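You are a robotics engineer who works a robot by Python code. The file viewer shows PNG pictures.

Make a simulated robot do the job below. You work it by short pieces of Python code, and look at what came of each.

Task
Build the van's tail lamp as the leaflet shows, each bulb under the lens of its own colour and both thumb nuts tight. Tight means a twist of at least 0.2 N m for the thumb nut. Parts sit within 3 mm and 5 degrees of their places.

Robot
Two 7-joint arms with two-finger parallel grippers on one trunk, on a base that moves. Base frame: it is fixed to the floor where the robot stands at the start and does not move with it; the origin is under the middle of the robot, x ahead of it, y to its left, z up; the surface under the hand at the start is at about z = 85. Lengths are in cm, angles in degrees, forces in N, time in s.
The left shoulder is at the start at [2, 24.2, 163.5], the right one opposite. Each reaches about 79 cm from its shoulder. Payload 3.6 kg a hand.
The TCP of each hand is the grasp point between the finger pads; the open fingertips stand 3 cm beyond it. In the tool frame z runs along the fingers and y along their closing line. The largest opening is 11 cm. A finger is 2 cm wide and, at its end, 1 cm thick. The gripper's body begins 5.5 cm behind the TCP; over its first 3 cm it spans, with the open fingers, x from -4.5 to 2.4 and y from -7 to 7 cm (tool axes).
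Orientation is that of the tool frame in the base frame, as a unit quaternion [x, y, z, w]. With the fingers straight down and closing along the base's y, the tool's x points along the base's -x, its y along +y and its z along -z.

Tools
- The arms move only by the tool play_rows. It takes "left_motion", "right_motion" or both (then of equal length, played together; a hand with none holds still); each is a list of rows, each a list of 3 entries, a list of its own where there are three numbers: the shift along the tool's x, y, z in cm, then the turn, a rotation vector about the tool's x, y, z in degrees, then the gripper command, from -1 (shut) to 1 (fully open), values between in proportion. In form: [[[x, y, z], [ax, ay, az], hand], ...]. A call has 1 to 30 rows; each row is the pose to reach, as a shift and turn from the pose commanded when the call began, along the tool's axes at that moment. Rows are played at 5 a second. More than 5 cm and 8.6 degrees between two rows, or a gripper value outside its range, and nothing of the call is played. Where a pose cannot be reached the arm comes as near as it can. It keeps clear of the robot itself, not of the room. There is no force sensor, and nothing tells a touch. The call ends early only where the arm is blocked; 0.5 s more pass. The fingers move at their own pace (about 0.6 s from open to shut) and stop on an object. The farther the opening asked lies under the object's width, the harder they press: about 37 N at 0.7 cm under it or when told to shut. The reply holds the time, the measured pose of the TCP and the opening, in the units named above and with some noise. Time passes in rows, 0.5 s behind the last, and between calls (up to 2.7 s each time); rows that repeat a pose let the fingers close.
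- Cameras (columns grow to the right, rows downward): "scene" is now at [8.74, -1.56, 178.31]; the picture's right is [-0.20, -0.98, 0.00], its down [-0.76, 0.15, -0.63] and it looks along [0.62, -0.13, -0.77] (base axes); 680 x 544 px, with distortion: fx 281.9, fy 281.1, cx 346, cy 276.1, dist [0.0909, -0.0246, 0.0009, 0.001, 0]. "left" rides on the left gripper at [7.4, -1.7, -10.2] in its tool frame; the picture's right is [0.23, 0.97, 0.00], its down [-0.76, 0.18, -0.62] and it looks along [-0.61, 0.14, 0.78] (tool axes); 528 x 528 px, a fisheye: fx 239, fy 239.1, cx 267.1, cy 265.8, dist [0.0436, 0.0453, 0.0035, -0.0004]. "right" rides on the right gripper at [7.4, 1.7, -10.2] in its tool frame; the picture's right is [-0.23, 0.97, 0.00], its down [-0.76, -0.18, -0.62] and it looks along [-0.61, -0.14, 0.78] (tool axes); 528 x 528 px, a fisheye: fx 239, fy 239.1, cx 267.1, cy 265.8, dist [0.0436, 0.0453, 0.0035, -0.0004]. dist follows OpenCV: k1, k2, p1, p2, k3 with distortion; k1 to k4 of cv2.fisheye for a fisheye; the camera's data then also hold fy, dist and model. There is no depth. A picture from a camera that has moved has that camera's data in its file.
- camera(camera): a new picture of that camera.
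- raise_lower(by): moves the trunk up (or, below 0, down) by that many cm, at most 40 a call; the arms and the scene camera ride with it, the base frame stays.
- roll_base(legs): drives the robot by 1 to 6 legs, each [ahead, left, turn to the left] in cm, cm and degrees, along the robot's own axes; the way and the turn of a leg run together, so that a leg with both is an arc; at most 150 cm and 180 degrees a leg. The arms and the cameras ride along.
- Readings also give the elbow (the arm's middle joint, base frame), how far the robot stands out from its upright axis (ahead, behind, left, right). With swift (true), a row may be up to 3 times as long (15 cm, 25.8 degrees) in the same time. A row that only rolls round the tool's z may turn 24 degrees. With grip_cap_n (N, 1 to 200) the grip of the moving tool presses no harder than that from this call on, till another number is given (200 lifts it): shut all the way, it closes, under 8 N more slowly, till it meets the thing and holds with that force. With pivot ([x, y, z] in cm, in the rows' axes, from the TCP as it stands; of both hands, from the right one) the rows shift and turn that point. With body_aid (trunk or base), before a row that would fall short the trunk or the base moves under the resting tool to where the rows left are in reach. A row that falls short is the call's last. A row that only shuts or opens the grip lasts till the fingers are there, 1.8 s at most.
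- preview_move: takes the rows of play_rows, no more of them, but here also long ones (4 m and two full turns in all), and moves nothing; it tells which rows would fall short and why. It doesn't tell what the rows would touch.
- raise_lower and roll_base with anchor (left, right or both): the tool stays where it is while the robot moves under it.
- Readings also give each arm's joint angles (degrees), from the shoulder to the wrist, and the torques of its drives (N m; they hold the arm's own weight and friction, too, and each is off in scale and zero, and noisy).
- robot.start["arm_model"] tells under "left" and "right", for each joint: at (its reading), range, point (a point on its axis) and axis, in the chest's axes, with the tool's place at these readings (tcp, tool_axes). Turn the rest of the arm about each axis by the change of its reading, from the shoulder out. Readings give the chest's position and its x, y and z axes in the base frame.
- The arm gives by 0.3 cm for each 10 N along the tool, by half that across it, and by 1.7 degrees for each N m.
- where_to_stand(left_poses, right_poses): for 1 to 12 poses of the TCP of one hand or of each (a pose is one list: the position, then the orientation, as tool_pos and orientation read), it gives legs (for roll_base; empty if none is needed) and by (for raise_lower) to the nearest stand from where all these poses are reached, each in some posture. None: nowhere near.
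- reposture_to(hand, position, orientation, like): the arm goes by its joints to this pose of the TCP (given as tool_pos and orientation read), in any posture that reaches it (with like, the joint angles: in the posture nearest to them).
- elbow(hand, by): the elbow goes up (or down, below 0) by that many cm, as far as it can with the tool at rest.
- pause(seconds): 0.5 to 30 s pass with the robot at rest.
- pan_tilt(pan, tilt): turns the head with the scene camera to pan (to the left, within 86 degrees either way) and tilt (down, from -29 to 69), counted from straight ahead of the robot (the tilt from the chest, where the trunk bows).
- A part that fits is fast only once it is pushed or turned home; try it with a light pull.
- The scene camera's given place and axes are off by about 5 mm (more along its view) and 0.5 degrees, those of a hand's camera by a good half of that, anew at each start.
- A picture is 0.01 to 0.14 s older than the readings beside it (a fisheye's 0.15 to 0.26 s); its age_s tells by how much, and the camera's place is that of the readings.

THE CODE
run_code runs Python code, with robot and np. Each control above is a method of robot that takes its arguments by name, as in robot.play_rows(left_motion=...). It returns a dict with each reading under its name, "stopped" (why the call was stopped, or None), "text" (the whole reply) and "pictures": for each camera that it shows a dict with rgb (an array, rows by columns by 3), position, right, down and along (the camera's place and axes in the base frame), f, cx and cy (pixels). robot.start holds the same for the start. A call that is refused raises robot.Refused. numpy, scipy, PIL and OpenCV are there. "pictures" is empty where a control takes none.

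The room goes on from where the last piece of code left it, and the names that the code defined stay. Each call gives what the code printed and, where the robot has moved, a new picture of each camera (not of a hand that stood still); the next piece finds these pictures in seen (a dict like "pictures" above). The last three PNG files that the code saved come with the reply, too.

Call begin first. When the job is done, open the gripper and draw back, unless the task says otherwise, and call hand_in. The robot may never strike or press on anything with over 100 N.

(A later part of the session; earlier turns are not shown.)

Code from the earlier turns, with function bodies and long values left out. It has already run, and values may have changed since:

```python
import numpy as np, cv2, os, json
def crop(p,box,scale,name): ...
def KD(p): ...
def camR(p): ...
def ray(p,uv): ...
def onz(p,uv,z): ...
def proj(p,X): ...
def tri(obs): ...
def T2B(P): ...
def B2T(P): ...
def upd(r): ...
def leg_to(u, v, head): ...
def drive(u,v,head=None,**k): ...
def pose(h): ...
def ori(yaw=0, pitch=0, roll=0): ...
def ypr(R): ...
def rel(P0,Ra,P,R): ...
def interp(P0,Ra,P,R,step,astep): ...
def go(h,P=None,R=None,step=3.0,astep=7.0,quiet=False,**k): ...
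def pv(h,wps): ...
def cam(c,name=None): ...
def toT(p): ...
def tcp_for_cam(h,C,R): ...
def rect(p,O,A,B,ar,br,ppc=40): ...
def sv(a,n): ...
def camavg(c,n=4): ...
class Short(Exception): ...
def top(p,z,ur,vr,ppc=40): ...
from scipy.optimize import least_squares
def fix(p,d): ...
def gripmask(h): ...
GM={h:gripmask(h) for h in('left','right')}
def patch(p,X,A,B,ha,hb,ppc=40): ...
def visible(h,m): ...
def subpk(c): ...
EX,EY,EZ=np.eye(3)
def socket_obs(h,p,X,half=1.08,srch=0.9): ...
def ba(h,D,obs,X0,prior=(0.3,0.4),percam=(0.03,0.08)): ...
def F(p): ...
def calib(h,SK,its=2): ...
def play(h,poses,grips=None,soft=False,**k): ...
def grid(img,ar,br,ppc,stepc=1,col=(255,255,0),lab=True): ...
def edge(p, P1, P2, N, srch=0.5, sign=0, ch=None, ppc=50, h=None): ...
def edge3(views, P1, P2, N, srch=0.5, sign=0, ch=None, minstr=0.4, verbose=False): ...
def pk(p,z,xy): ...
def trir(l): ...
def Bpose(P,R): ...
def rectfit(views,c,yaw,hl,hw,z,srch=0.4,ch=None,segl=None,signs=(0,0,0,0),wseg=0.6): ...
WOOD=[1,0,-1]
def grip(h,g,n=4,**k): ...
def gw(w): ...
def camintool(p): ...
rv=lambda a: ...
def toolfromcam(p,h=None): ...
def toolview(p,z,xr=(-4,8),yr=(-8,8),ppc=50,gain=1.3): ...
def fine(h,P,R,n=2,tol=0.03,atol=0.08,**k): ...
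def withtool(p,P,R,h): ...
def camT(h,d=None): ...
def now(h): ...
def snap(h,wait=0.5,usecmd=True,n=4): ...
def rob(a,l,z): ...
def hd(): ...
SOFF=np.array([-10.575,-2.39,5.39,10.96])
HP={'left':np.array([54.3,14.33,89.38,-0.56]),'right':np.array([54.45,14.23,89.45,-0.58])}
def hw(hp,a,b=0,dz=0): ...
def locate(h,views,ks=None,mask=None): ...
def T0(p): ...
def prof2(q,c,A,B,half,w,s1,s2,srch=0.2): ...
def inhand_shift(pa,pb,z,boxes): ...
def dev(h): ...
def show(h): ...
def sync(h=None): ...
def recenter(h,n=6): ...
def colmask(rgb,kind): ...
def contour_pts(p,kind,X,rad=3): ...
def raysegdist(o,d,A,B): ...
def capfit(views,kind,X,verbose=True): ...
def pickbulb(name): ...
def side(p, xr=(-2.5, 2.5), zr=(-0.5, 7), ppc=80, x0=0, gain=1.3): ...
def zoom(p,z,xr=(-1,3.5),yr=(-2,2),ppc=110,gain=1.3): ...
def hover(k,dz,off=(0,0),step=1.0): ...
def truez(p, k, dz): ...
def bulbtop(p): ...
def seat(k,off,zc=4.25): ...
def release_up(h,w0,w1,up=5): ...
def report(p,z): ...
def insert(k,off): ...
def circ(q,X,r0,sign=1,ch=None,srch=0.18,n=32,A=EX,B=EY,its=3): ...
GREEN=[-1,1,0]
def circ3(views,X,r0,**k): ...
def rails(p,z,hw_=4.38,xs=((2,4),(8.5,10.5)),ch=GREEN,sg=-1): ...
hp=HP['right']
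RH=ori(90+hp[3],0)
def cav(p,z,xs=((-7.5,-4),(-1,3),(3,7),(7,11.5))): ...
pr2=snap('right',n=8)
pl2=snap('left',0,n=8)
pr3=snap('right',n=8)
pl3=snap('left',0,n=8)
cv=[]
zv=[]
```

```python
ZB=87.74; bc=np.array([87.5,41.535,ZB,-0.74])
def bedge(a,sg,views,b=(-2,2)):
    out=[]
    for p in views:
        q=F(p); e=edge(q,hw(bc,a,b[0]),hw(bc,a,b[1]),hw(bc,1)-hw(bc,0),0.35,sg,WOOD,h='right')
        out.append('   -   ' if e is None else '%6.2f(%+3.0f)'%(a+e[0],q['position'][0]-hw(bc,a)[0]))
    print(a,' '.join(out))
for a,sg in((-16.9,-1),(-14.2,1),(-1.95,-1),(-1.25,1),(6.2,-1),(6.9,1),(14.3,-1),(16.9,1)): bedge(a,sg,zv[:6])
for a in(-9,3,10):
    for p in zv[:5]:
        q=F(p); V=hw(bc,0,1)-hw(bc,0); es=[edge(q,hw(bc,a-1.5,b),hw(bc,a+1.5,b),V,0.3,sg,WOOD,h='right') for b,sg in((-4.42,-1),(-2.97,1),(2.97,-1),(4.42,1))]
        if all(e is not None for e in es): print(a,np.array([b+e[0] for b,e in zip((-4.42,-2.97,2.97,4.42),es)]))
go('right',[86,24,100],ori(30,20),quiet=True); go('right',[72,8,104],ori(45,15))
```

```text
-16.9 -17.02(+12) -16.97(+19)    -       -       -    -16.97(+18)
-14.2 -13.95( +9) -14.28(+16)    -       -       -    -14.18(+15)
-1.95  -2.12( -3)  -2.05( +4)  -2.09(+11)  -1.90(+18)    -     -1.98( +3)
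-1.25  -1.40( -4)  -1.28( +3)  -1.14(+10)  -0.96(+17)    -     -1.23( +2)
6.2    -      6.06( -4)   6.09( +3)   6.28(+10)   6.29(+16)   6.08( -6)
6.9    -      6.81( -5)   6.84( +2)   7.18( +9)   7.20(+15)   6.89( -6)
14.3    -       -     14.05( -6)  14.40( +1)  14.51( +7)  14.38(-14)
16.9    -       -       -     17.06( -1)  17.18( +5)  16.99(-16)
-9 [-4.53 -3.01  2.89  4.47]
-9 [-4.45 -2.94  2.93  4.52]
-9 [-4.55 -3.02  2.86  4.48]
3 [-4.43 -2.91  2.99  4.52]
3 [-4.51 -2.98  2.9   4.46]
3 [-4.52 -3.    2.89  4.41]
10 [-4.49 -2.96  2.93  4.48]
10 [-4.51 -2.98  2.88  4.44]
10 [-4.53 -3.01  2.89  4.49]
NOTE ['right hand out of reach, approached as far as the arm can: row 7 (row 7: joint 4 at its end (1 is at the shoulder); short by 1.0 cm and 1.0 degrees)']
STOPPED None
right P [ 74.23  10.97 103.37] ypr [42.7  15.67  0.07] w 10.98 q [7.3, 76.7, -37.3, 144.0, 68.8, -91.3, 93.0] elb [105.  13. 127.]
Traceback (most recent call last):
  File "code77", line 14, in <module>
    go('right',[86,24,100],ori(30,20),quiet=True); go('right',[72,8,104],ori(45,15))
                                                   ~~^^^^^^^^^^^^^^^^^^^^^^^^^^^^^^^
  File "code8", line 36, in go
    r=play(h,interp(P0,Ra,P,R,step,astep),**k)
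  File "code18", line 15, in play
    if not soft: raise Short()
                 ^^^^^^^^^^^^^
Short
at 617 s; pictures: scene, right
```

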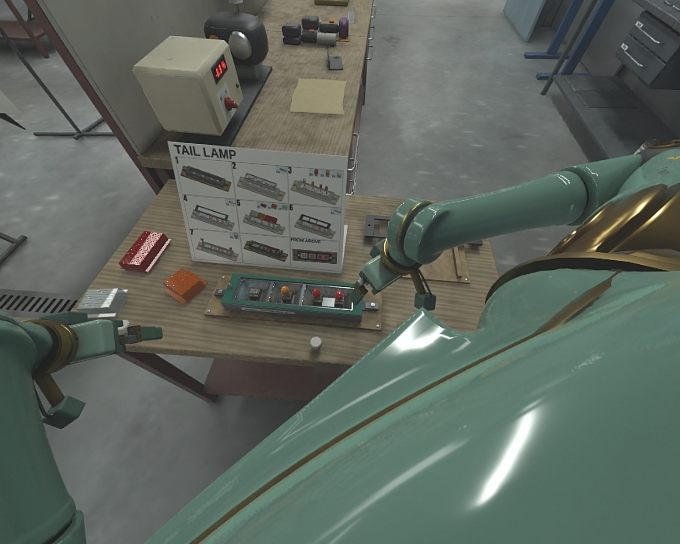

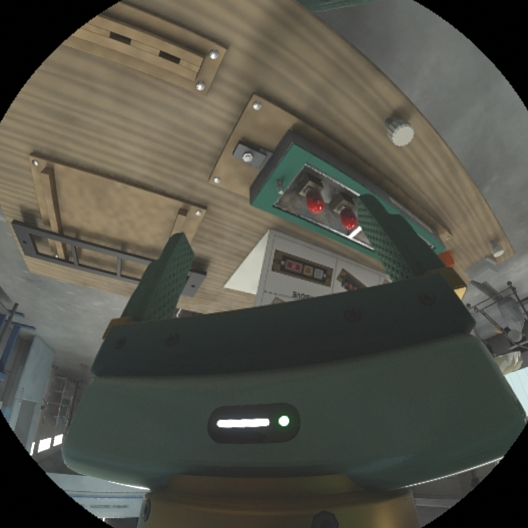

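```python
go('right',[58,4,105],ori(45,20))
r=upd(robot.elbow(hand='right',by=-12)); sync('right'); show('right')
r=drive(72,-33,135); r=drive(72,-33,70); r=drive(50,-30,70); sync(); robot.pan_tilt(pan=25,tilt=55); show('left'); show('right')
go('left',[36,14,101],ori(-20,10))
go('left',[24,20,97],ori(0,0)); recenter('left')
LV_=[]
for P,R in (([25,24,96],ori(0,0)),([9,16,96],ori(0,0)),([9,30,96],ori(-10,0))):
    go('left',P,R); LV_.append(snap('left',n=6))
sv(np.hstack([grid(top(F(p),85.2,ur,vr,32)*1.2,ur,vr,32) for p,ur,vr in zip(LV_,((17,32),(0,15),(1,16)),((8,26),(1,19),(16,34)))]),'a.png')
```

```text
right P [ 57.97   3.71 104.94] ypr [44.77 19.93  0.34] w 10.98 q [33.6, 34.6, -57.1, 134.0, 81.9, -138.1, 122.0] elb [ 87.  11. 113.]
right P [ 58.12   3.87 104.89] ypr [44.84 20.06  0.06] w 10.98 q [5.0, 3.2, -24.8, 134.1, 65.6, -160.1, 93.0] elb [ 84.  -7. 104.]
base [ 72.38 -32.98] 135.0 None
base [ 71.7  -32.65] 69.89999999999999 None
base [ 50.04 -30.35] 69.8 None
left P [ 54.54  18.24 103.98] ypr [-45.31  25.02   0.01] w 10.98 q [20.7, 2.6, -17.3, 109.4, 55.6, -125.9, 41.5] elb [ 33.  -6. 107.]
right P [ 75.41  -3.28 104.91] ypr [-20.6   19.94   0.07] w 10.98 q [5.1, 3.0, -24.5, 134.0, 65.8, -160.3, 93.0] elb [ 76. -32. 104.]
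left P [ 35.94  14.   100.91] ypr [-19.84  10.08   0.22] w 10.98 q [6.5, -1.6, 10.2, 123.5, 71.4, -161.4, 62.0] elb [ 31. -14. 105.]
left P [23.86 20.   97.01] ypr [0.14 0.32 0.1 ] w 10.98 q [14.9, 10.0, 24.1, 100.1, 70.5, -155.2, 62.9] elb [ 26.  -8. 106.]
recenter left 9 [-0.08 -0.01 -0.04] [ 0.2  -0.11  0.1 ]
left P [25.13 23.93 95.98] ypr [ 0.15 -0.14  0.06] w 10.98 q [20.4, 14.5, 17.9, 88.6, 64.1, -142.9, 57.8] elb [ 25.  -4. 108.]
left P [ 9.19 15.96 96.01] ypr [ 0.1  -0.    0.12] w 10.98 q [2.3, 24.0, 37.6, 96.2, 76.3, -142.9, 43.9] elb [ 16. -11. 108.]
left P [ 8.98 29.94 96.03] ypr [-10.1   -0.29   0.07] w 10.98 q [31.3, 36.2, 16.6, 54.7, 60.5, -117.6, 17.8] elb [ 16.   2. 115.]
at 642 s; pictures: scene, right, left, a.png
```

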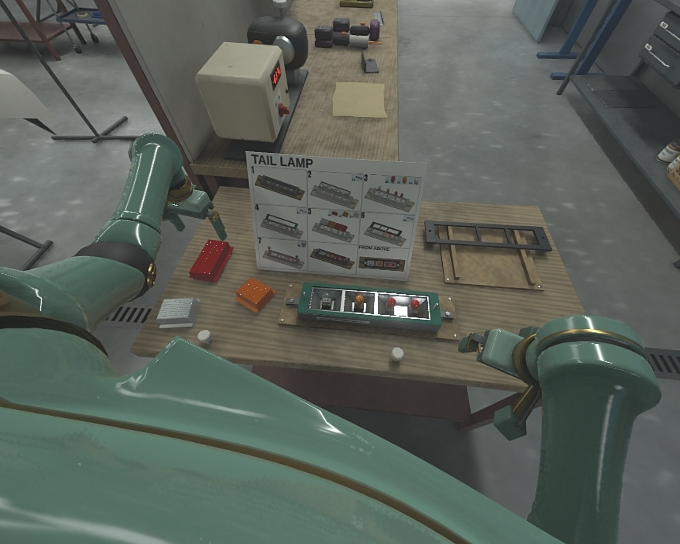

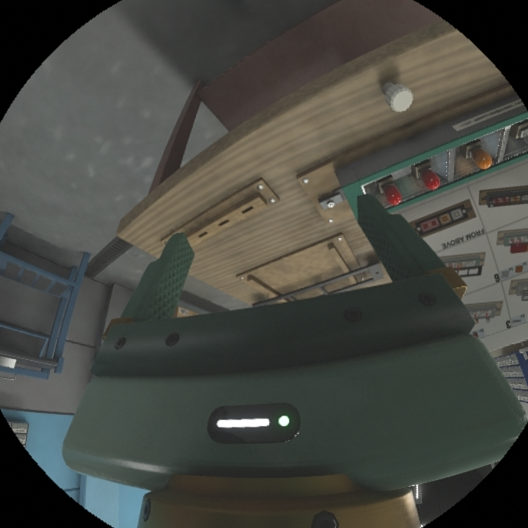

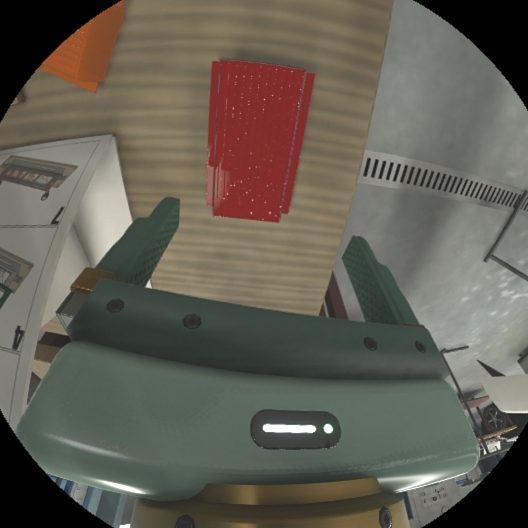

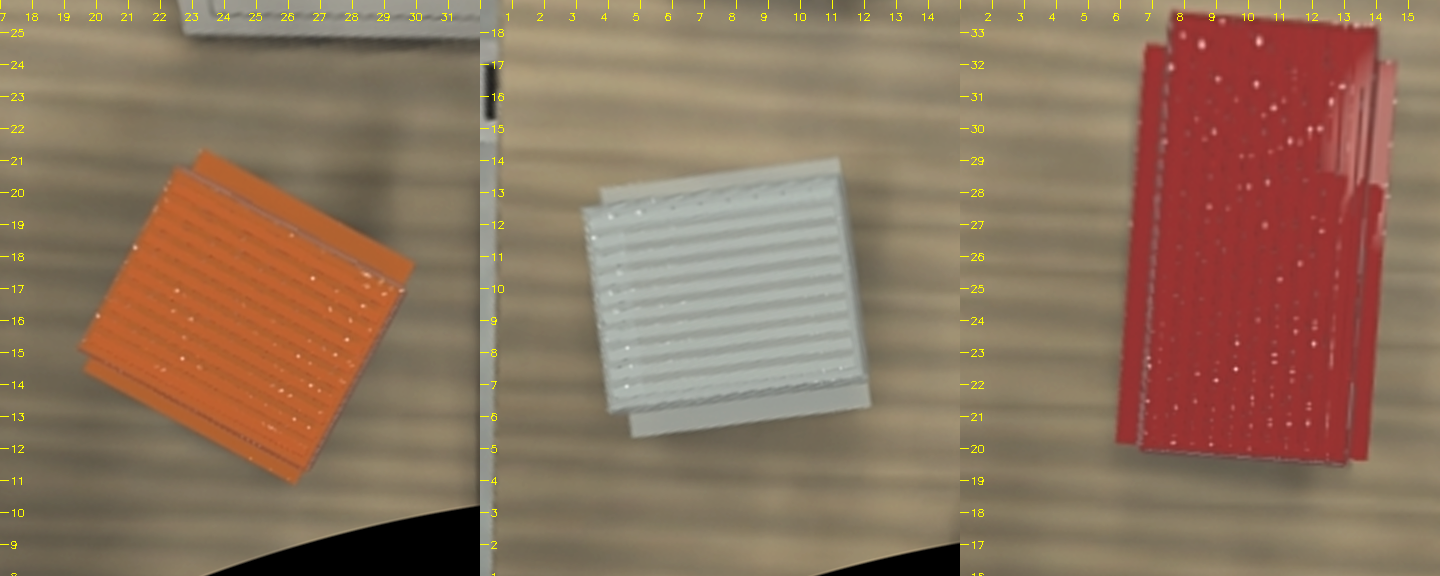

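```python
r=upd(robot.elbow(hand='left',by=8)); print([l for l in r['text'].split('\n') if 'reach' in l]); sync('left'); show('left')
go('left',[14,24,97],ori(-45,0)); recenter('left',8)
LV_=[]
for P,R in (([10,31,96],ori(-5,0)),([10,22,96],ori(-5,10)),([15,26,96],ori(-85,0)),([15,10,96],ori(-83,0)),([7,9,96],ori(-83,5)),([9,15,96],ori(0,0)),([12,6,97],ori(-10,20)),([25,23,96],ori(0,0)),([25,14,96],ori(-20,15)),([31,13,97],ori(-118,0)),([23,17,96],ori(-118,0))):
    go('left',P,R,quiet=True); LV_.append(snap('left',n=6))
def lensscore(rgb,kind):
    r,g,b=[rgb[...,i].astype(np.float32) for i in range(3)]
    if kind=='red': return ((r-g)/(r+g+1)-0.28)
    if kind=='amber': return ((r-b)/(r+b+1)-0.36)
    return 0.075-(r-b)/(r+b+1)
def lens_contour(q,kind,X,h):
    S=4; sc=cv2.resize(lensscore(q['rgb'],kind),None,fx=S,fy=S,interpolation=cv2.INTER_CUBIC)
    m=(sc>0).astype(np.uint8); uv=proj(q,X)
    cs,_=cv2.findContours(m,cv2.RETR_EXTERNAL,cv2.CHAIN_APPROX_NONE)
    for c in cs:
        if len(c)>200 and cv2.pointPolygonTest(c,(float(uv[0]*S+1.5),float(uv[1]*S+1.5)),False)>0:
            c=(c[::4,0,:]-1.5)/S; ok=cv2.erode(GM[h],np.ones((5,5),np.uint8))[np.clip(c[:,1].round().astype(int),0,527),np.clip(c[:,0].round().astype(int),0,527)]>0
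            return c[ok]
def polysd(pts,poly):
    hull=cv2.convexHull(poly.astype(np.float32),clockwise=False,returnPoints=False)[:,0]; Hh=poly[hull]
    e=np.roll(Hh,-1,0)-Hh; n=np.c_[e[:,1],-e[:,0]]; n/=np.linalg.norm(n,axis=1,keepdims=True)
    if (n[0]@(Hh[0]-Hh.mean(0)))<0: n=-n
    return ((pts[:,None]-Hh[None])*n[None]).sum(2).max(1)
def boxpts(c,yaw,L,W,z0,z1):
    return np.array([hw([c[0],c[1],0,yaw],a*L/2,b*W/2,z) for a in(-1,1) for b in(-1,1) for z in(z0,z1)])
def toplane(o,X,z): return (o+(X-o)*((z-o[2])/(X[:,2]-o[2]))[:,None])[:,:2]
def lensfit(views,kind,x0,free=None):
    obs=[]
    for p in views:
        q=F(p); X=np.array([x0[0],x0[1],x0[3]+1]); uv=proj(q,X)
        if not(30<uv[1]<270 and 40<uv[0]<490 and GM[p['h']][int(uv[1]),int(uv[0])]): continue
        c=lens_contour(q,kind,X,p['h'])
        if c is not None and len(c)>30: obs.append((q['position'],onz(q,c,x0[3])[:,:2]))
    x0=np.array(x0,float); free=list(range(len(x0))) if free is None else free
    def f(y):
        x=x0.copy(); x[free]=y; u,v,yaw,z0,L,W,t,Lb,w,Hh=x; out=[]
        for o,pts in obs:
            out.append(np.minimum(polysd(pts,toplane(o,boxpts((u,v),yaw,L,W,z0,z0+t),x0[3])),polysd(pts,toplane(o,boxpts((u,v),yaw,Lb,w,z0,z0+Hh),x0[3]))))
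        return np.concatenate(out)
    r=least_squares(f,x0[free],loss='soft_l1',f_scale=0.3); r=least_squares(f,r.x,loss='cauchy',f_scale=0.05)
    x=x0.copy(); x[free]=r.x; print(kind,len(obs),x,np.median(abs(r.fun)).round(3)); return x
LX={}
LX['amber']=lensfit(LV_,'amber',[24.8,16.1,-27.8,85,7.5,7.85,.25,7.3,5.75,2.7])
LX['clear']=lensfit(LV_,'clear',[8,9.7,7.3,85,7.5,7.85,.25,7.3,5.75,2.7])
LX['red']=lensfit(LV_,'red',[10.25,26.2,85.6,85,12.4,7.85,.25,12.2,5.75,2.7])
crop(LV_[8],(170,100,370,260),5,'a.png'); crop(LV_[6],(170,100,370,260),5,'b.png')
```

```text
[]
left P [ 9.05 29.98 95.95] ypr [-9.96 -0.13  0.01] w 10.98 q [38.9, 59.9, -41.1, 54.8, 97.5, -91.2, 23.8] elb [  8.   2. 123.]
left P [14.02 23.99 96.96] ypr [-45.3  -0.3   0.2] w 10.98 q [26.6, 70.5, -40.9, 83.3, 99.1, -87.6, 7.2] elb [  4.  -2. 125.]
recenter left 10 [-0.   -0.   -0.02] [-0.28  0.07 -0.17]
amber 6 [ 24.89  15.99 -28.39  86.64   6.75   7.32  -0.99   6.86   5.68   1.55] 0.051
clear 8 [ 75.43  19.47 -13.46  38.97  75.15 114.82  22.94  79.07   0.05  67.08] 5.044
red 6 [10.15 25.81 85.71 85.05 11.39  5.67  3.37 11.46  5.36  3.33] 0.173
at 675 s; pictures: scene, left, a.png, b.png
```

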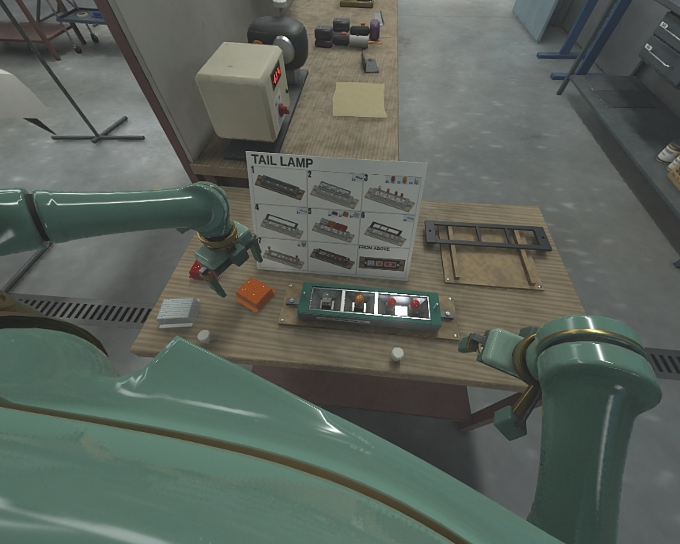

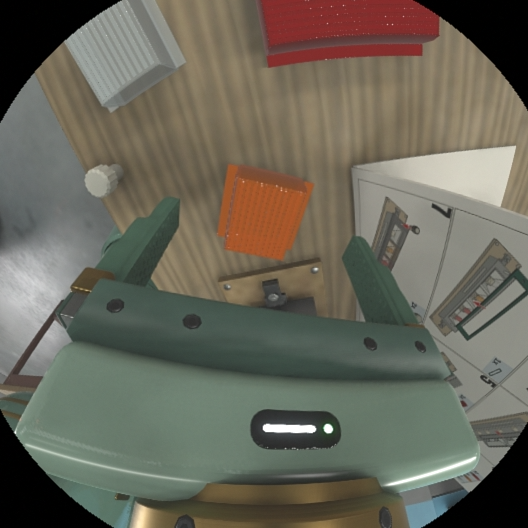

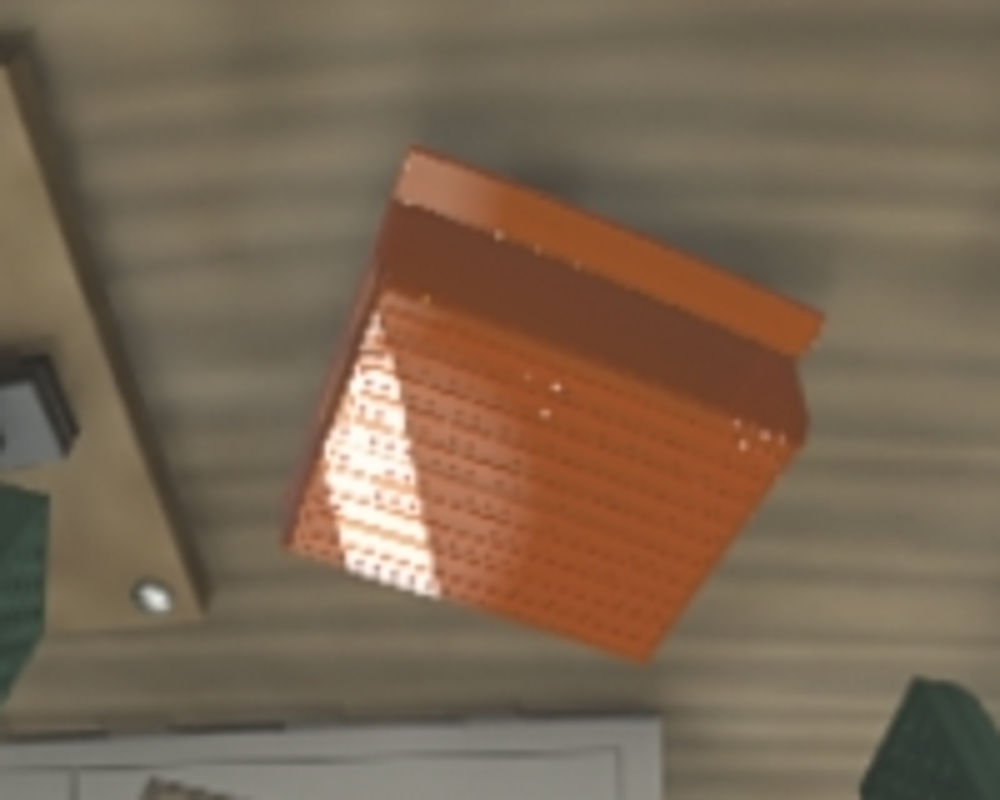

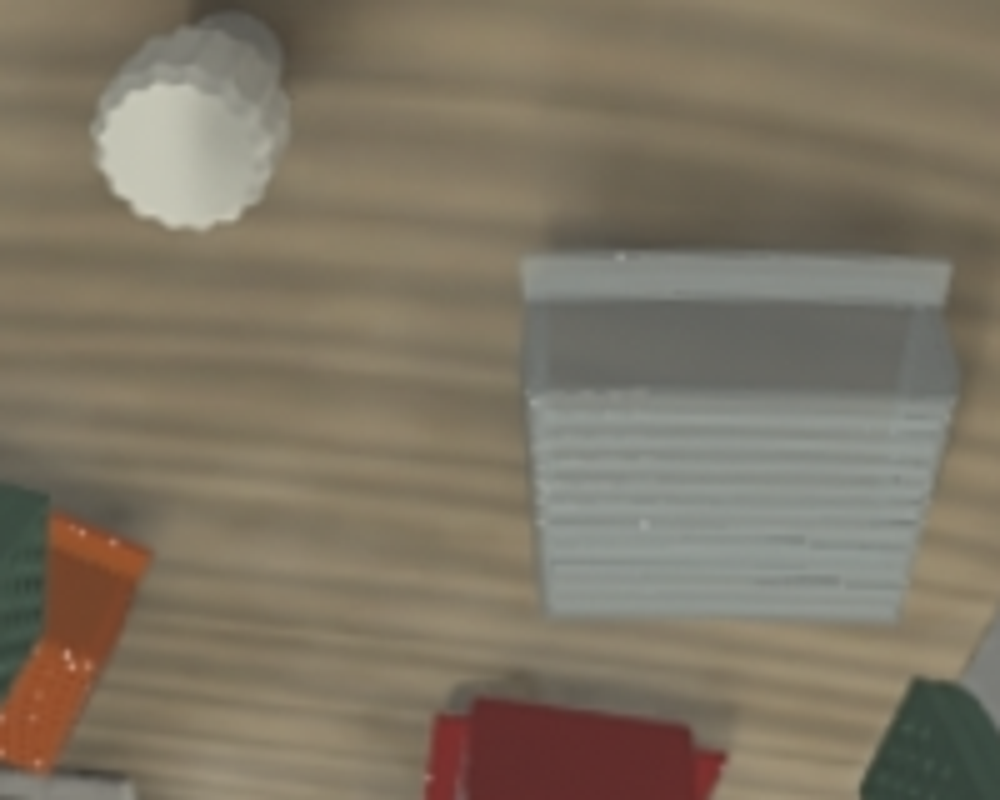

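```python
def lensdraw(p,kind,x,half=6.5,ppc=36,zpl=None):
    q=F(p); u,v,yaw,z0,L,W,t,Lb,w,Hh=x; zpl=z0 if zpl is None else zpl; ur=(u-half,u+half); vr=(v-half,v+half)
    im=np.ascontiguousarray(np.clip(top(q,zpl,ur,vr,ppc)*1.2,0,255).astype(np.uint8))
    px=lambda a:(int(round((a[0]-ur[0])*ppc*4)),int(round((vr[1]-a[1])*ppc*4)))
    for (l_,w_,z,col) in((L,W,z0+t,(0,255,255)),(Lb,w,z0+Hh,(255,255,0))):
        c=toplane(q['position'],np.array([hw([u,v,0,yaw],a*l_/2,b*w_/2,z) for a,b in((-1,-1),(1,-1),(1,1),(-1,1))]),zpl)
        cv2.polylines(im,[np.array([px(a) for a in c])],True,col,1,cv2.LINE_AA,2)
    c=lens_contour(q,kind,np.array([u,v,z0+1]),p['h'])
    if c is not None:
        for a in onz(q,c,zpl): cv2.circle(im,px(a),3,(0,0,255),-1,cv2.LINE_AA,2)
    return im
xa=[24.8,16.1,-27.8,85,7.5,7.85,.25,7.3,5.75,2.7]; xc=[8,9.7,7.3,85,7.5,7.85,.25,7.3,5.75,2.7]; xr=[10.25,26.2,85.6,85,12.4,7.85,.25,12.2,5.75,2.7]
sv(np.vstack([np.hstack([lensdraw(LV_[i],'amber',xa) for i in(7,8,9,10)]),np.hstack([lensdraw(LV_[i],'clear',xc) for i in(3,4,5,6)]),np.hstack([lensdraw(LV_[i],'red',xr,9,26) for i in(0,1,2,5)])]),'a.png')
```

```text
at 675 s; pictures: a.png
```

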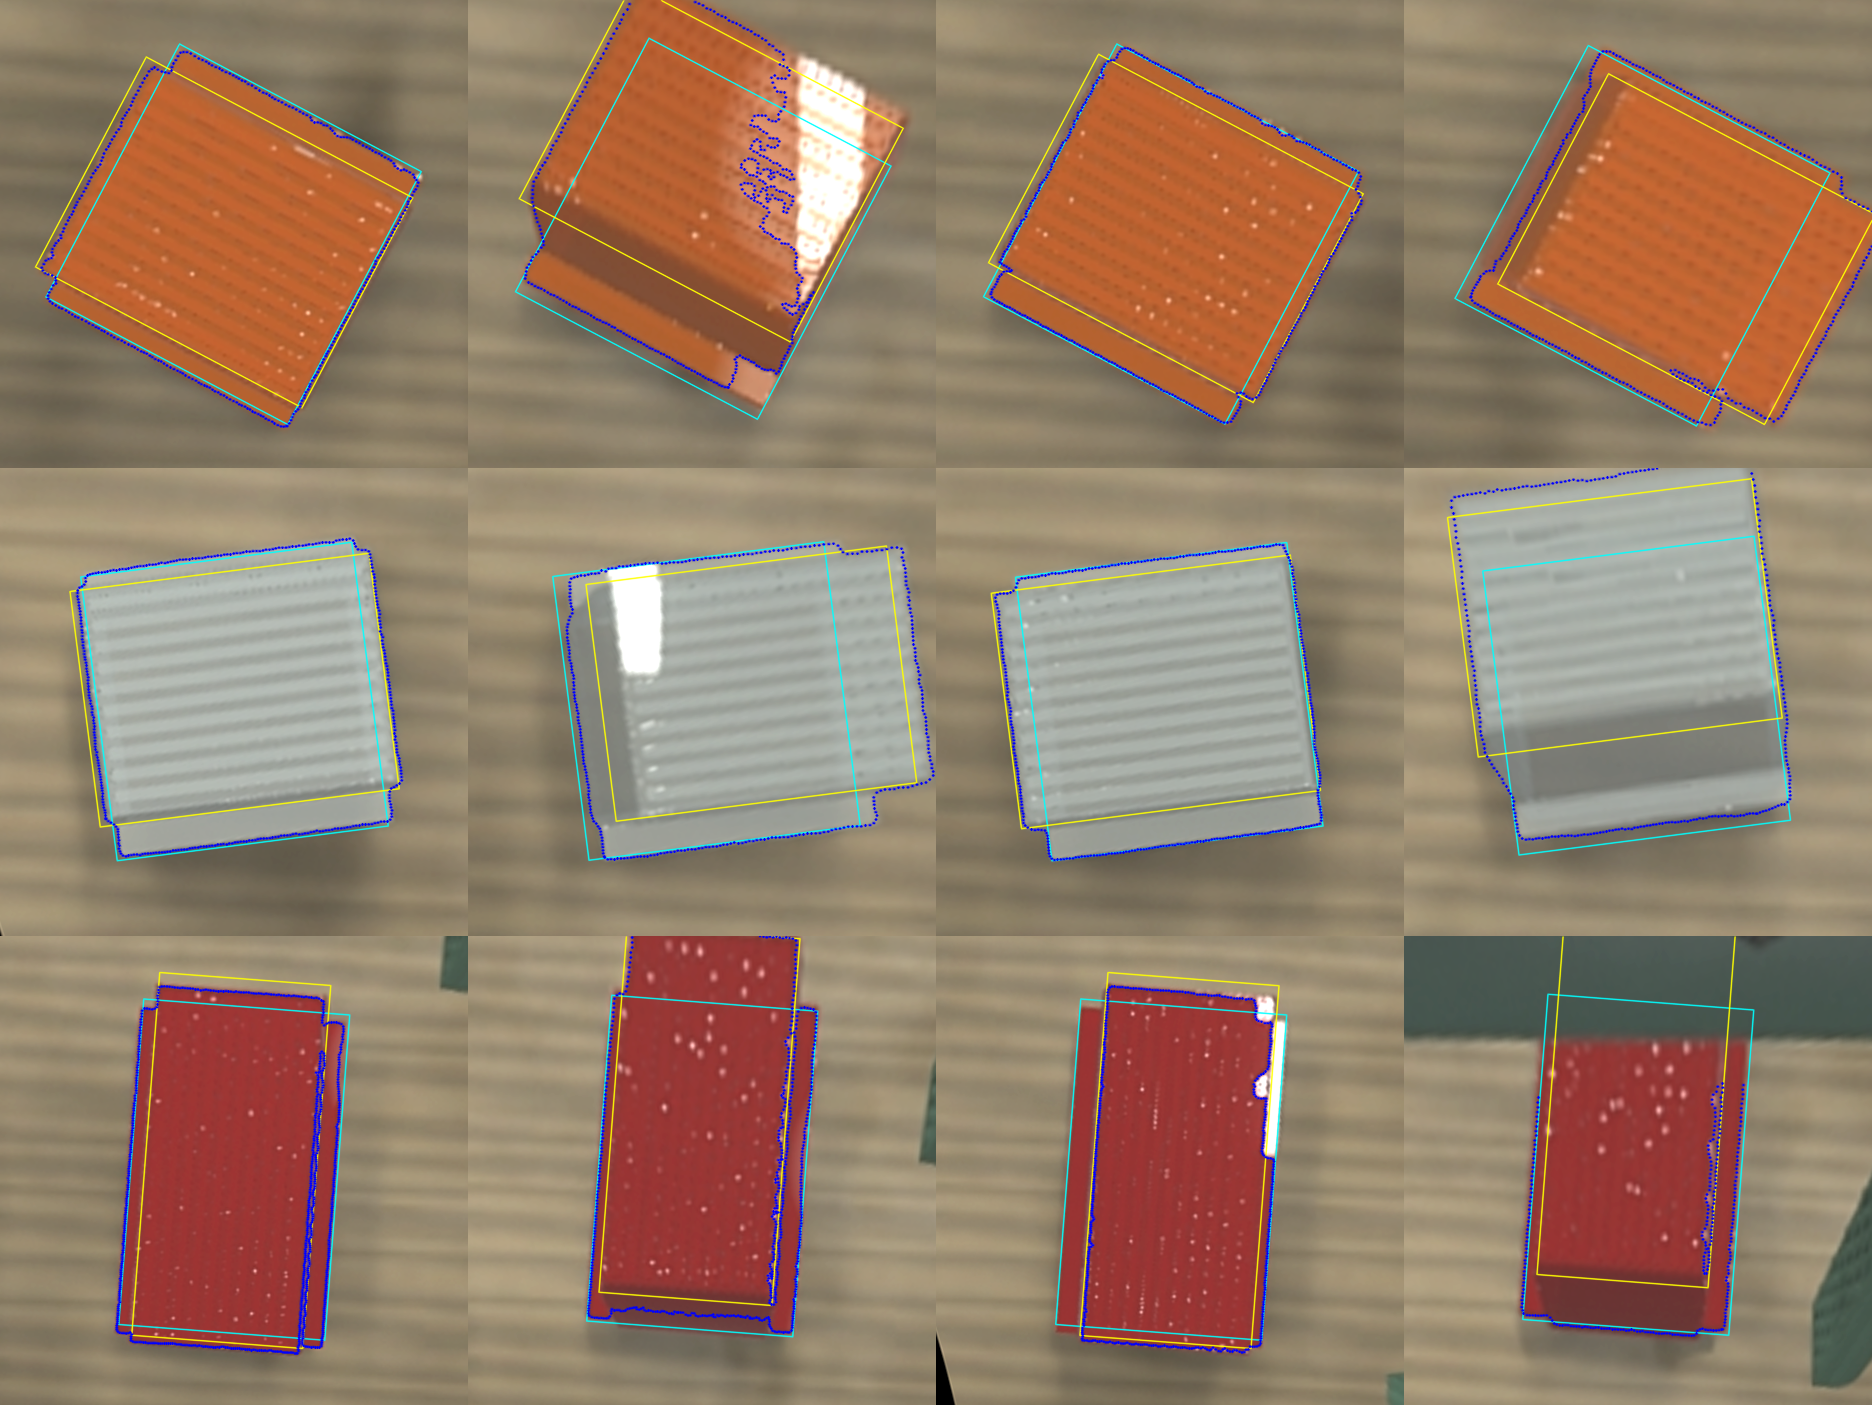

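```python
go('left',[14,12,99],ori(-40,15),quiet=True)
w=[([9,4,97],ori(0,45)),([9,1.5,94],ori(0,70))]
pv('left',w)
for P,R in w: go('left',P,R)
ps1=snap('left',n=10)
a=np.radians(7.3); A=np.array([np.cos(a),np.sin(a),0]); B=np.array([-np.sin(a),np.cos(a),0])
sv(grid(rect(F(ps1),np.array([8,9.7,0])-2.9*B,A,EZ,(-6,6),(83.5,90.5),90)*1.3,(-6,6),(83.5,90.5),90),'a.png')
crop(ps1,(130,120,400,240),5,'b.png'); print(F(ps1)['position'])
```

```text
left hand would fall short: row 2 (row 2: joint 3, 7 at its end (1 is at the shoulder); short by 2.5 cm and 16.0 degrees; another posture of the arm reaches the last pose; with body_aid the robot looks for a place from which the rows are in reach)
left P [ 9.07  3.87 97.  ] ypr [ 0.02 45.33 -0.11] w 10.98 q [74.6, 110.1, -146.1, 125.1, -33.1, -47.9, 143.5] elb [ -3. -17. 136.]
NOTE ['left hand out of reach, approached as far as the arm can: row 2 (row 2: joint 3, 7 at its end (1 is at the shoulder); short by 0.6 cm and 3.0 degrees)']
STOPPED None
left P [ 9.2   3.04 95.93] ypr [ 0.09 54.22  0.1 ] w 10.98 q [60.7, 95.2, -147.8, 120.5, -36.6, -76.8, 171.7] elb [ -1. -10. 134.]
Traceback (most recent call last):
  File "code81", line 5, in <module>
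    for P,R in w: go('left',P,R)
                  ~~^^^^^^^^^^^^
  File "code8", line 36, in go
    r=play(h,interp(P0,Ra,P,R,step,astep),**k)
  File "code18", line 15, in play
    if not soft: raise Short()
                 ^^^^^^^^^^^^^
Short
at 681 s; pictures: scene, left
```

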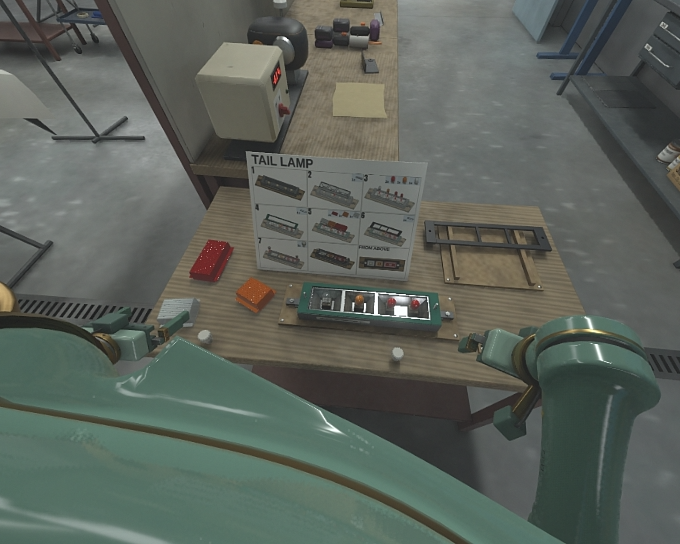

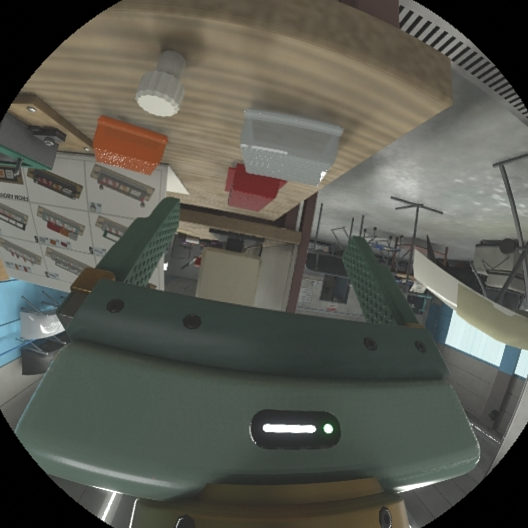

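```python
ps1=snap('left',n=10,usecmd=False)
a=np.radians(7.3); A=np.array([np.cos(a),np.sin(a),0]); B=np.array([-np.sin(a),np.cos(a),0])
crop(ps1,(80,40,360,220),5,'b.png'); print(F(ps1)['position'])
go('left',[10,8,99],ori(0,35)); go('left',[14,18,99],ori(-30,10)); go('left',[16,22,98],ori(-60,0))
```

```text
[10.95 -9.36 95.82]
left P [ 9.81  8.05 99.13] ypr [-0.2  35.14 -0.09] w 10.98 q [47.4, 107.1, -109.3, 127.4, -4.5, -38.3, 124.6] elb [ -2. -13. 139.]
left P [13.95 18.05 99.  ] ypr [-30.04   9.97  -0.16] w 10.98 q [19.6, 91.0, -52.2, 104.9, 93.2, -54.0, 23.1] elb [  0.  -6. 134.]
left P [15.91 22.06 98.07] ypr [-60.18   0.24  -0.28] w 10.98 q [29.4, 75.1, -48.1, 91.8, 99.3, -83.7, -2.0] elb [  3.  -2. 127.]
at 686 s; pictures: scene, left, b.png
```

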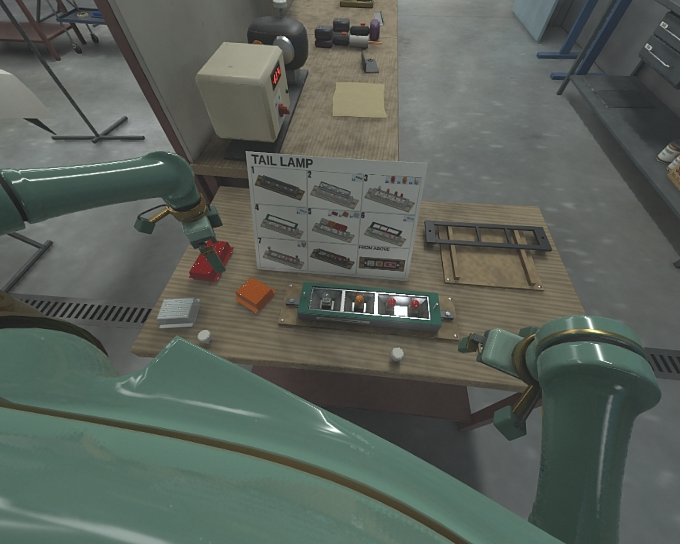

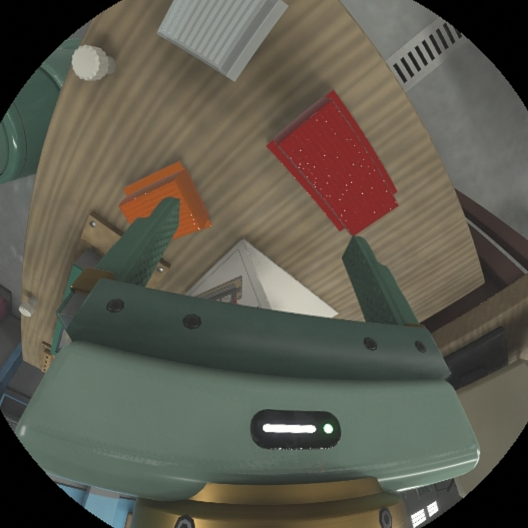

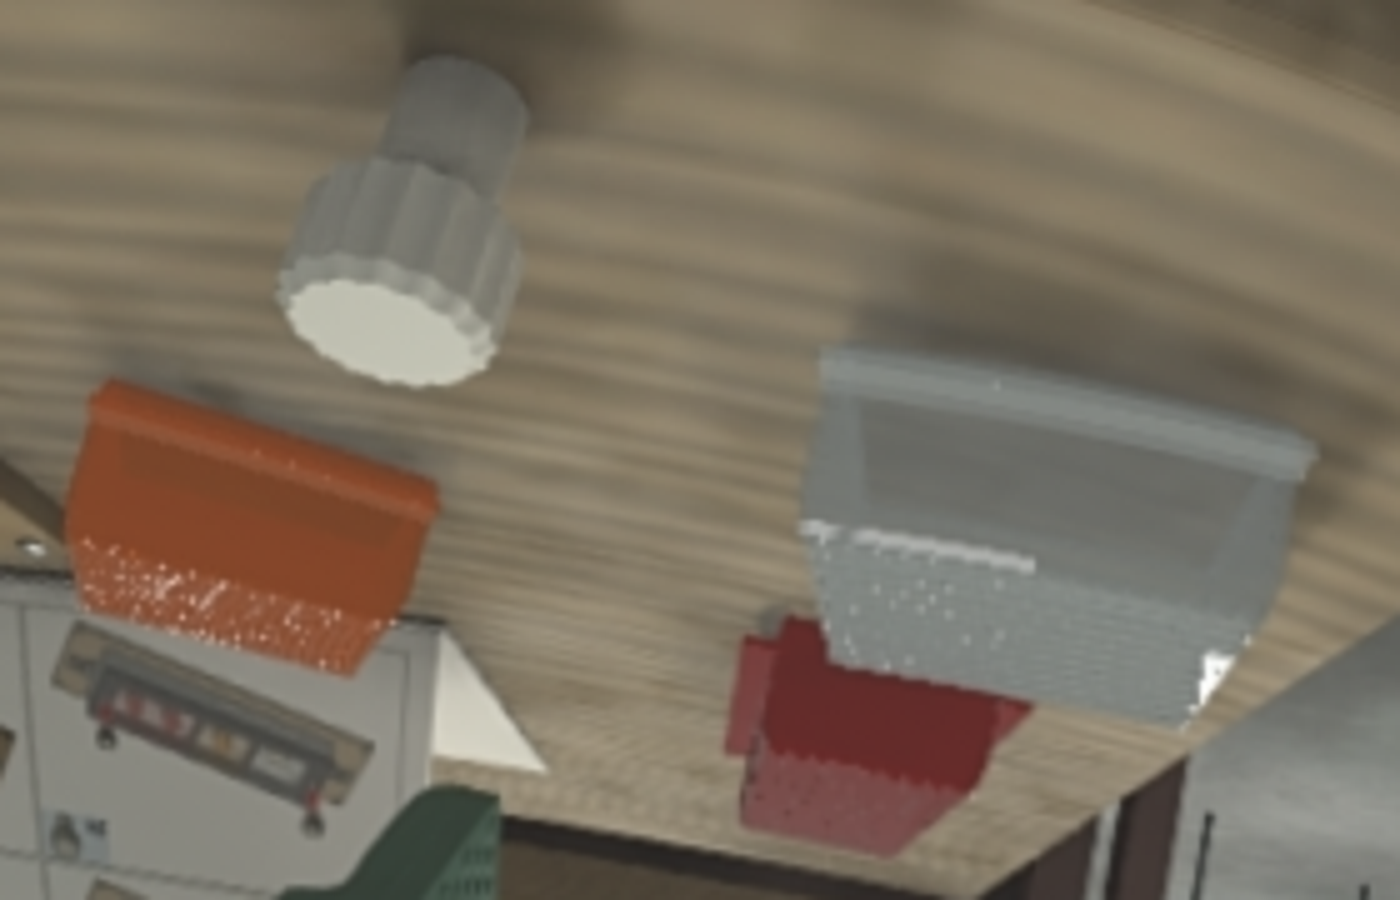

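```python
def lensfit(views,kind,x0,free=None,verbose=True):
    obs=[]
    for p in views:
        q=F(p); c=lens_contour(q,kind,np.array([x0[0],x0[1],x0[3]+2]),p['h'])
        if c is not None and len(c)>30: obs.append((q['position'],onz(q,c,x0[3]+1)[:,:2]))
    x0=np.array(x0,float); free=list(range(len(x0))) if free is None else free
    def f(y):
        x=x0.copy(); x[free]=y; u,v,yaw,z0,L,W,ff,w,Hh=x; out=[]
        for o,pts in obs:
            out.append(np.minimum(polysd(pts,toplane(o,boxpts((u,v),yaw,L,W,z0+ff,z0+ff+0.25),x0[3]+1)),polysd(pts,toplane(o,boxpts((u,v),yaw,L,w,z0,z0+Hh),x0[3]+1))))
        return np.concatenate(out)
    r=least_squares(f,x0[free],loss='cauchy',f_scale=0.1); r=least_squares(f,r.x,loss='cauchy',f_scale=0.04)
    x=x0.copy(); x[free]=r.x
    if verbose: print(kind,len(obs),x,np.median(abs(r.fun)).round(3))
    return x
fr=[0,1,2,4,5,6,7,8]
LX['clear']=lensfit([LV_[i] for i in(3,4,5,6)],'clear',[8,9.7,7.3,85,7.2,7.55,.7,5.7,3.1],fr)
LX['amber']=lensfit([LV_[i] for i in(7,8,9,10)],'amber',[24.8,16.1,-27.8,85,7.2,7.55,.7,5.7,3.1],fr)
LX['red']=lensfit([LV_[i] for i in(0,1,2)],'red',[10.2,25.9,85.6,85,12.0,7.55,.7,5.7,3.1],fr)
go('left',[14,14,98],ori(-80,0)); recenter('left',8)
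```

```text
clear 4 [ 8.13  9.64  7.56 85.    7.05  7.55  0.73  5.78  3.2 ] 0.037
amber 4 [ 24.89  16.   -28.24  85.     6.86   7.51   0.88   5.57   3.22] 0.038
red 3 [10.17 25.81 85.74 85.   11.47  7.6   0.44  5.44  3.36] 0.109
left P [13.94 14.03 97.97] ypr [-79.98  -0.08  -0.4 ] w 10.98 q [17.8, 90.4, -51.9, 108.4, 94.5, -64.9, -19.5] elb [  0.  -5. 134.]
recenter left 12 [-0.11  0.1  -0.  ] [0.3  0.11 0.05]
at 691 s; pictures: scene, left
```

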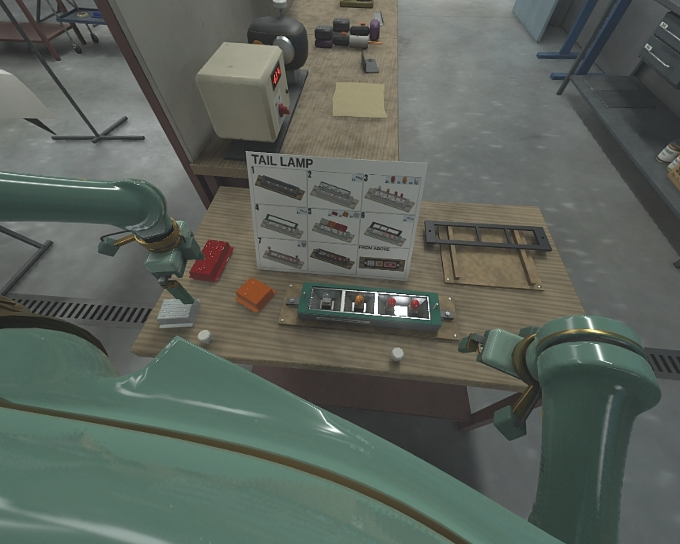

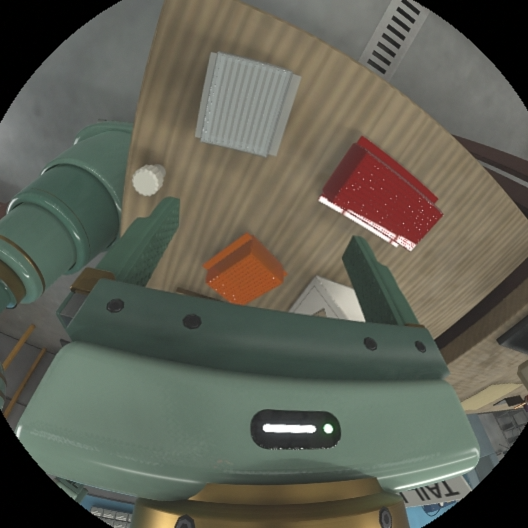

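```python
go('left',[34,15,99],ori(-90,0),quiet=True)
hv=[]
for P,R in (([46,16.2,97],ori(-90,0)),([53,15,97],ori(-90,0)),([62,15,97],ori(-90,0)),([60,17,97],ori(-30,0)),([48,19,97],ori(0,0)),([40,15,97],ori(-90,0))):
    go('left',P,R); hv.append(snap('left',n=6))
def gasketfit(h,views,x0,zfree=True):
    x=np.array(x0,float)
    segs=[((a,s_*4.41),(a+4,s_*4.41),(0,s_)) for a in(-16,-11,-6,-1,4,9,12) for s_ in(1,-1)]+[((s_*16.88,b),(s_*16.88,b+2.5),(s_,0)) for s_ in(1,-1) for b in(-4,1.5)]
    for it in range(3):
        obs=[]
        for p in views:
            q=F(p)
            for A,B,N in segs:
                P1,P2=hw(x,*A),hw(x,*B); Nw=hw(x,*N)-hw(x,0); M=(P1+P2)/2
                if (q['position']-M)@Nw>0: continue   # only edges that are silhouettes of the top face
                e=edge(q,P1,P2,Nw,0.35,-1,GREEN,h=h)
                if e is None or e[1]<1.5: continue
                obs.append((q['position'],M+e[0]*Nw,A,N))
        def f(y):
            o=[]
            for c,X,A,N in obs:
                Xp=c+(X-c)*(y[2]-c[2])/(X[2]-c[2]); Nw=hw(y,*N)-hw(y,0); o.append((Xp-hw(y,*A))@Nw)
            return np.array(o)
        r=least_squares(f,x,loss='soft_l1',f_scale=0.04); x=r.x
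    print('gasket',h,x,len(obs),np.std(r.fun).round(3)); return x
gl=gasketfit('left',hv,[54.4,14.35,89.7,-0.65])
gr=gasketfit('right',cv,[54.4,14.35,89.7,-0.65]); print(HP['right'])
for k,kind in((1,'amber'),(2,'red'),(3,'red')):
    X=hw(gl,SOFF[k],0,0.6); print(X); capfit(hv,kind,X)
sv(np.hstack([grid(top(F(p),91.7,(36.7,40.7),(12.5,16.5),80)*1.3,(36.7,40.7),(12.5,16.5),80) for p in (hv[0],hv[4],hv[5])]),'a.png')
```

```text
left P [45.78 16.08 97.04] ypr [-89.84   0.02   0.11] w 10.98 q [45.5, 38.5, -62.5, 100.1, 90.9, -110.8, 19.0] elb [ 19.   5. 117.]
left P [52.93 14.97 96.96] ypr [-89.93   0.1    0.09] w 10.98 q [48.7, 26.8, -65.2, 93.1, 89.8, -114.0, 24.7] elb [ 26.   6. 116.]
left P [61.75 14.97 97.02] ypr [-89.9    0.02   0.05] w 10.98 q [53.6, 11.1, -67.2, 76.4, 87.3, -112.9, 24.1] elb [ 34.   6. 117.]
left P [59.99 17.03 97.03] ypr [-29.7   -0.06   0.21] w 10.98 q [53.2, 13.6, -64.9, 75.8, 87.1, -112.5, 80.4] elb [ 33.   7. 117.]
left P [47.88 18.94 96.99] ypr [ 0.19 -0.12  0.1 ] w 10.98 q [47.0, 32.7, -59.9, 91.2, 90.1, -112.2, 104.9] elb [ 22.   6. 117.]
left P [39.94 14.89 96.95] ypr [-90.05   0.21  -0.14] w 10.98 q [37.8, 47.8, -56.5, 108.0, 89.8, -108.8, 15.1] elb [ 14.   3. 118.]
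gasket left [54.31 14.43 89.6  -0.75] 52 0.046
gasket right [54.32 14.4  89.61 -0.72] 43 0.076
[54.41 14.33 89.27 -0.69]
[51.92 14.46 90.2 ]
amber 5 [51.95 14.57 90.7  90.31  0.84 -0.01 -0.07] 0.034
[59.7  14.36 90.2 ]
red 4 [59.72 14.41 90.83 90.26  0.87 -0.   -0.01] 0.023
[65.27 14.29 90.2 ]
red 3 [65.46 14.39 90.64 89.86  0.9  -0.06 -0.03] 0.019
at 707 s; pictures: scene, left, a.png
```

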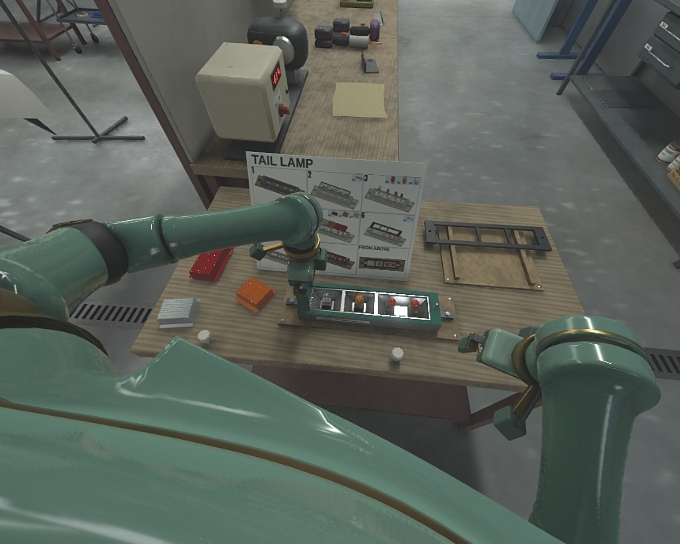

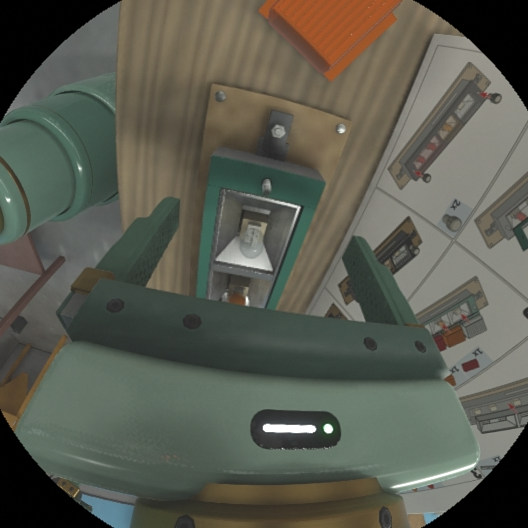

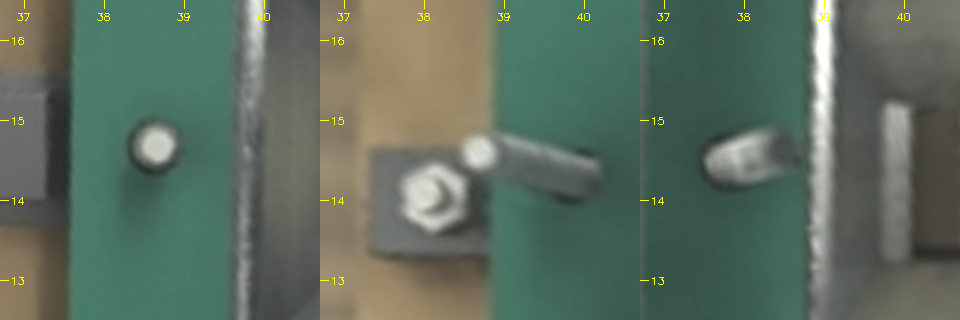

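```python
HP['left']=np.array([54.41,14.44,89.62,-0.70])   # z is the gasket's top here
LCH={'red':[1,-1,0],'amber':[1,0,-1],'clear':[-1,0,1]}
def lensmeas(p,kind,x,L,z0=85.0,srch=0.4,hfree=None):
    # x: u,v,yaw. top-face ends and flange sides as seen from above
    q=F(p); fr_=[x[0],x[1],z0,x[2]]; U=hw(fr_,1)-hw(fr_,0); V=hw(fr_,0,1)-hw(fr_,0); ch=LCH[kind]
    en=[[edge(q,hw(fr_,s_*L/2,b,3.2),hw(fr_,s_*L/2,b+2,3.2),s_*U,srch,-1,ch)[0] for b in(-2.2,0.2)] for s_ in(-1,1)]
    si=[[edge(q,hw(fr_,a,s_*3.78,1.0),hw(fr_,a+L*.3,s_*3.78,1.0),s_*V,srch,-1,ch)[0] for a in(-L*.42,L*.12)] for s_ in(-1,1)]
    en=np.array(en); si=np.array(si)
    da=(en[1].mean()-en[0].mean())/2; c=(si[1]-si[0])/2; dy=np.degrees((c[1]-c[0])/(L*.54))
    print(kind,'ends',en.ravel(),'sides',si.ravel(),'L',round(L+en.mean(1).sum(),2),'W',round(7.56+si.mean(1).sum(),2),'da',round(da,3),'db',c.mean().round(3),'dyaw',dy.round(2))
    n=hw(fr_,da,c.mean()); return np.array([n[0],n[1],x[2]+dy])
def overlens(kind,x,L,tyaw):
    R=ori(tyaw,0); C=np.array([x[0],x[1],105.5]); go('left',tcp_for_cam('left',C,R),R); p=snap('left',n=8)
    x=lensmeas(p,kind,x,L); x=lensmeas(p,kind,x,L,srch=0.25); return x,p
go('left',[24,18,100],ori(-50,0),quiet=True)
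xr,p_=overlens('red',[10.17,25.81,85.74],11.85,-4.3); print(xr)
sv(grid(top(F(p_),88.2,(3,18),(17,34),50)*1.2,(3,18),(17,34),50),'a.png')
```

```text
left P [ 9.03 33.21 95.16] ypr [-4.48 -0.02  0.16] w 10.98 q [50.1, 50.5, -43.5, 34.2, 93.0, -90.0, 18.5] elb [ 13.   6. 123.]
red ends [-0.2  -0.16  0.03  0.01] sides [ 0.08  0.05 -0.05 -0.02] L 11.69 W 7.59 da 0.099 db -0.05 dyaw 0.26
red ends [-0.1  -0.07 -0.08 -0.08] sides [0.01 0.01 0.01 0.01] L 11.69 W 7.58 da 0.001 db 0.001 dyaw 0.01
[10.23 25.91 86.01]
at 711 s; pictures: scene, left, a.png
```

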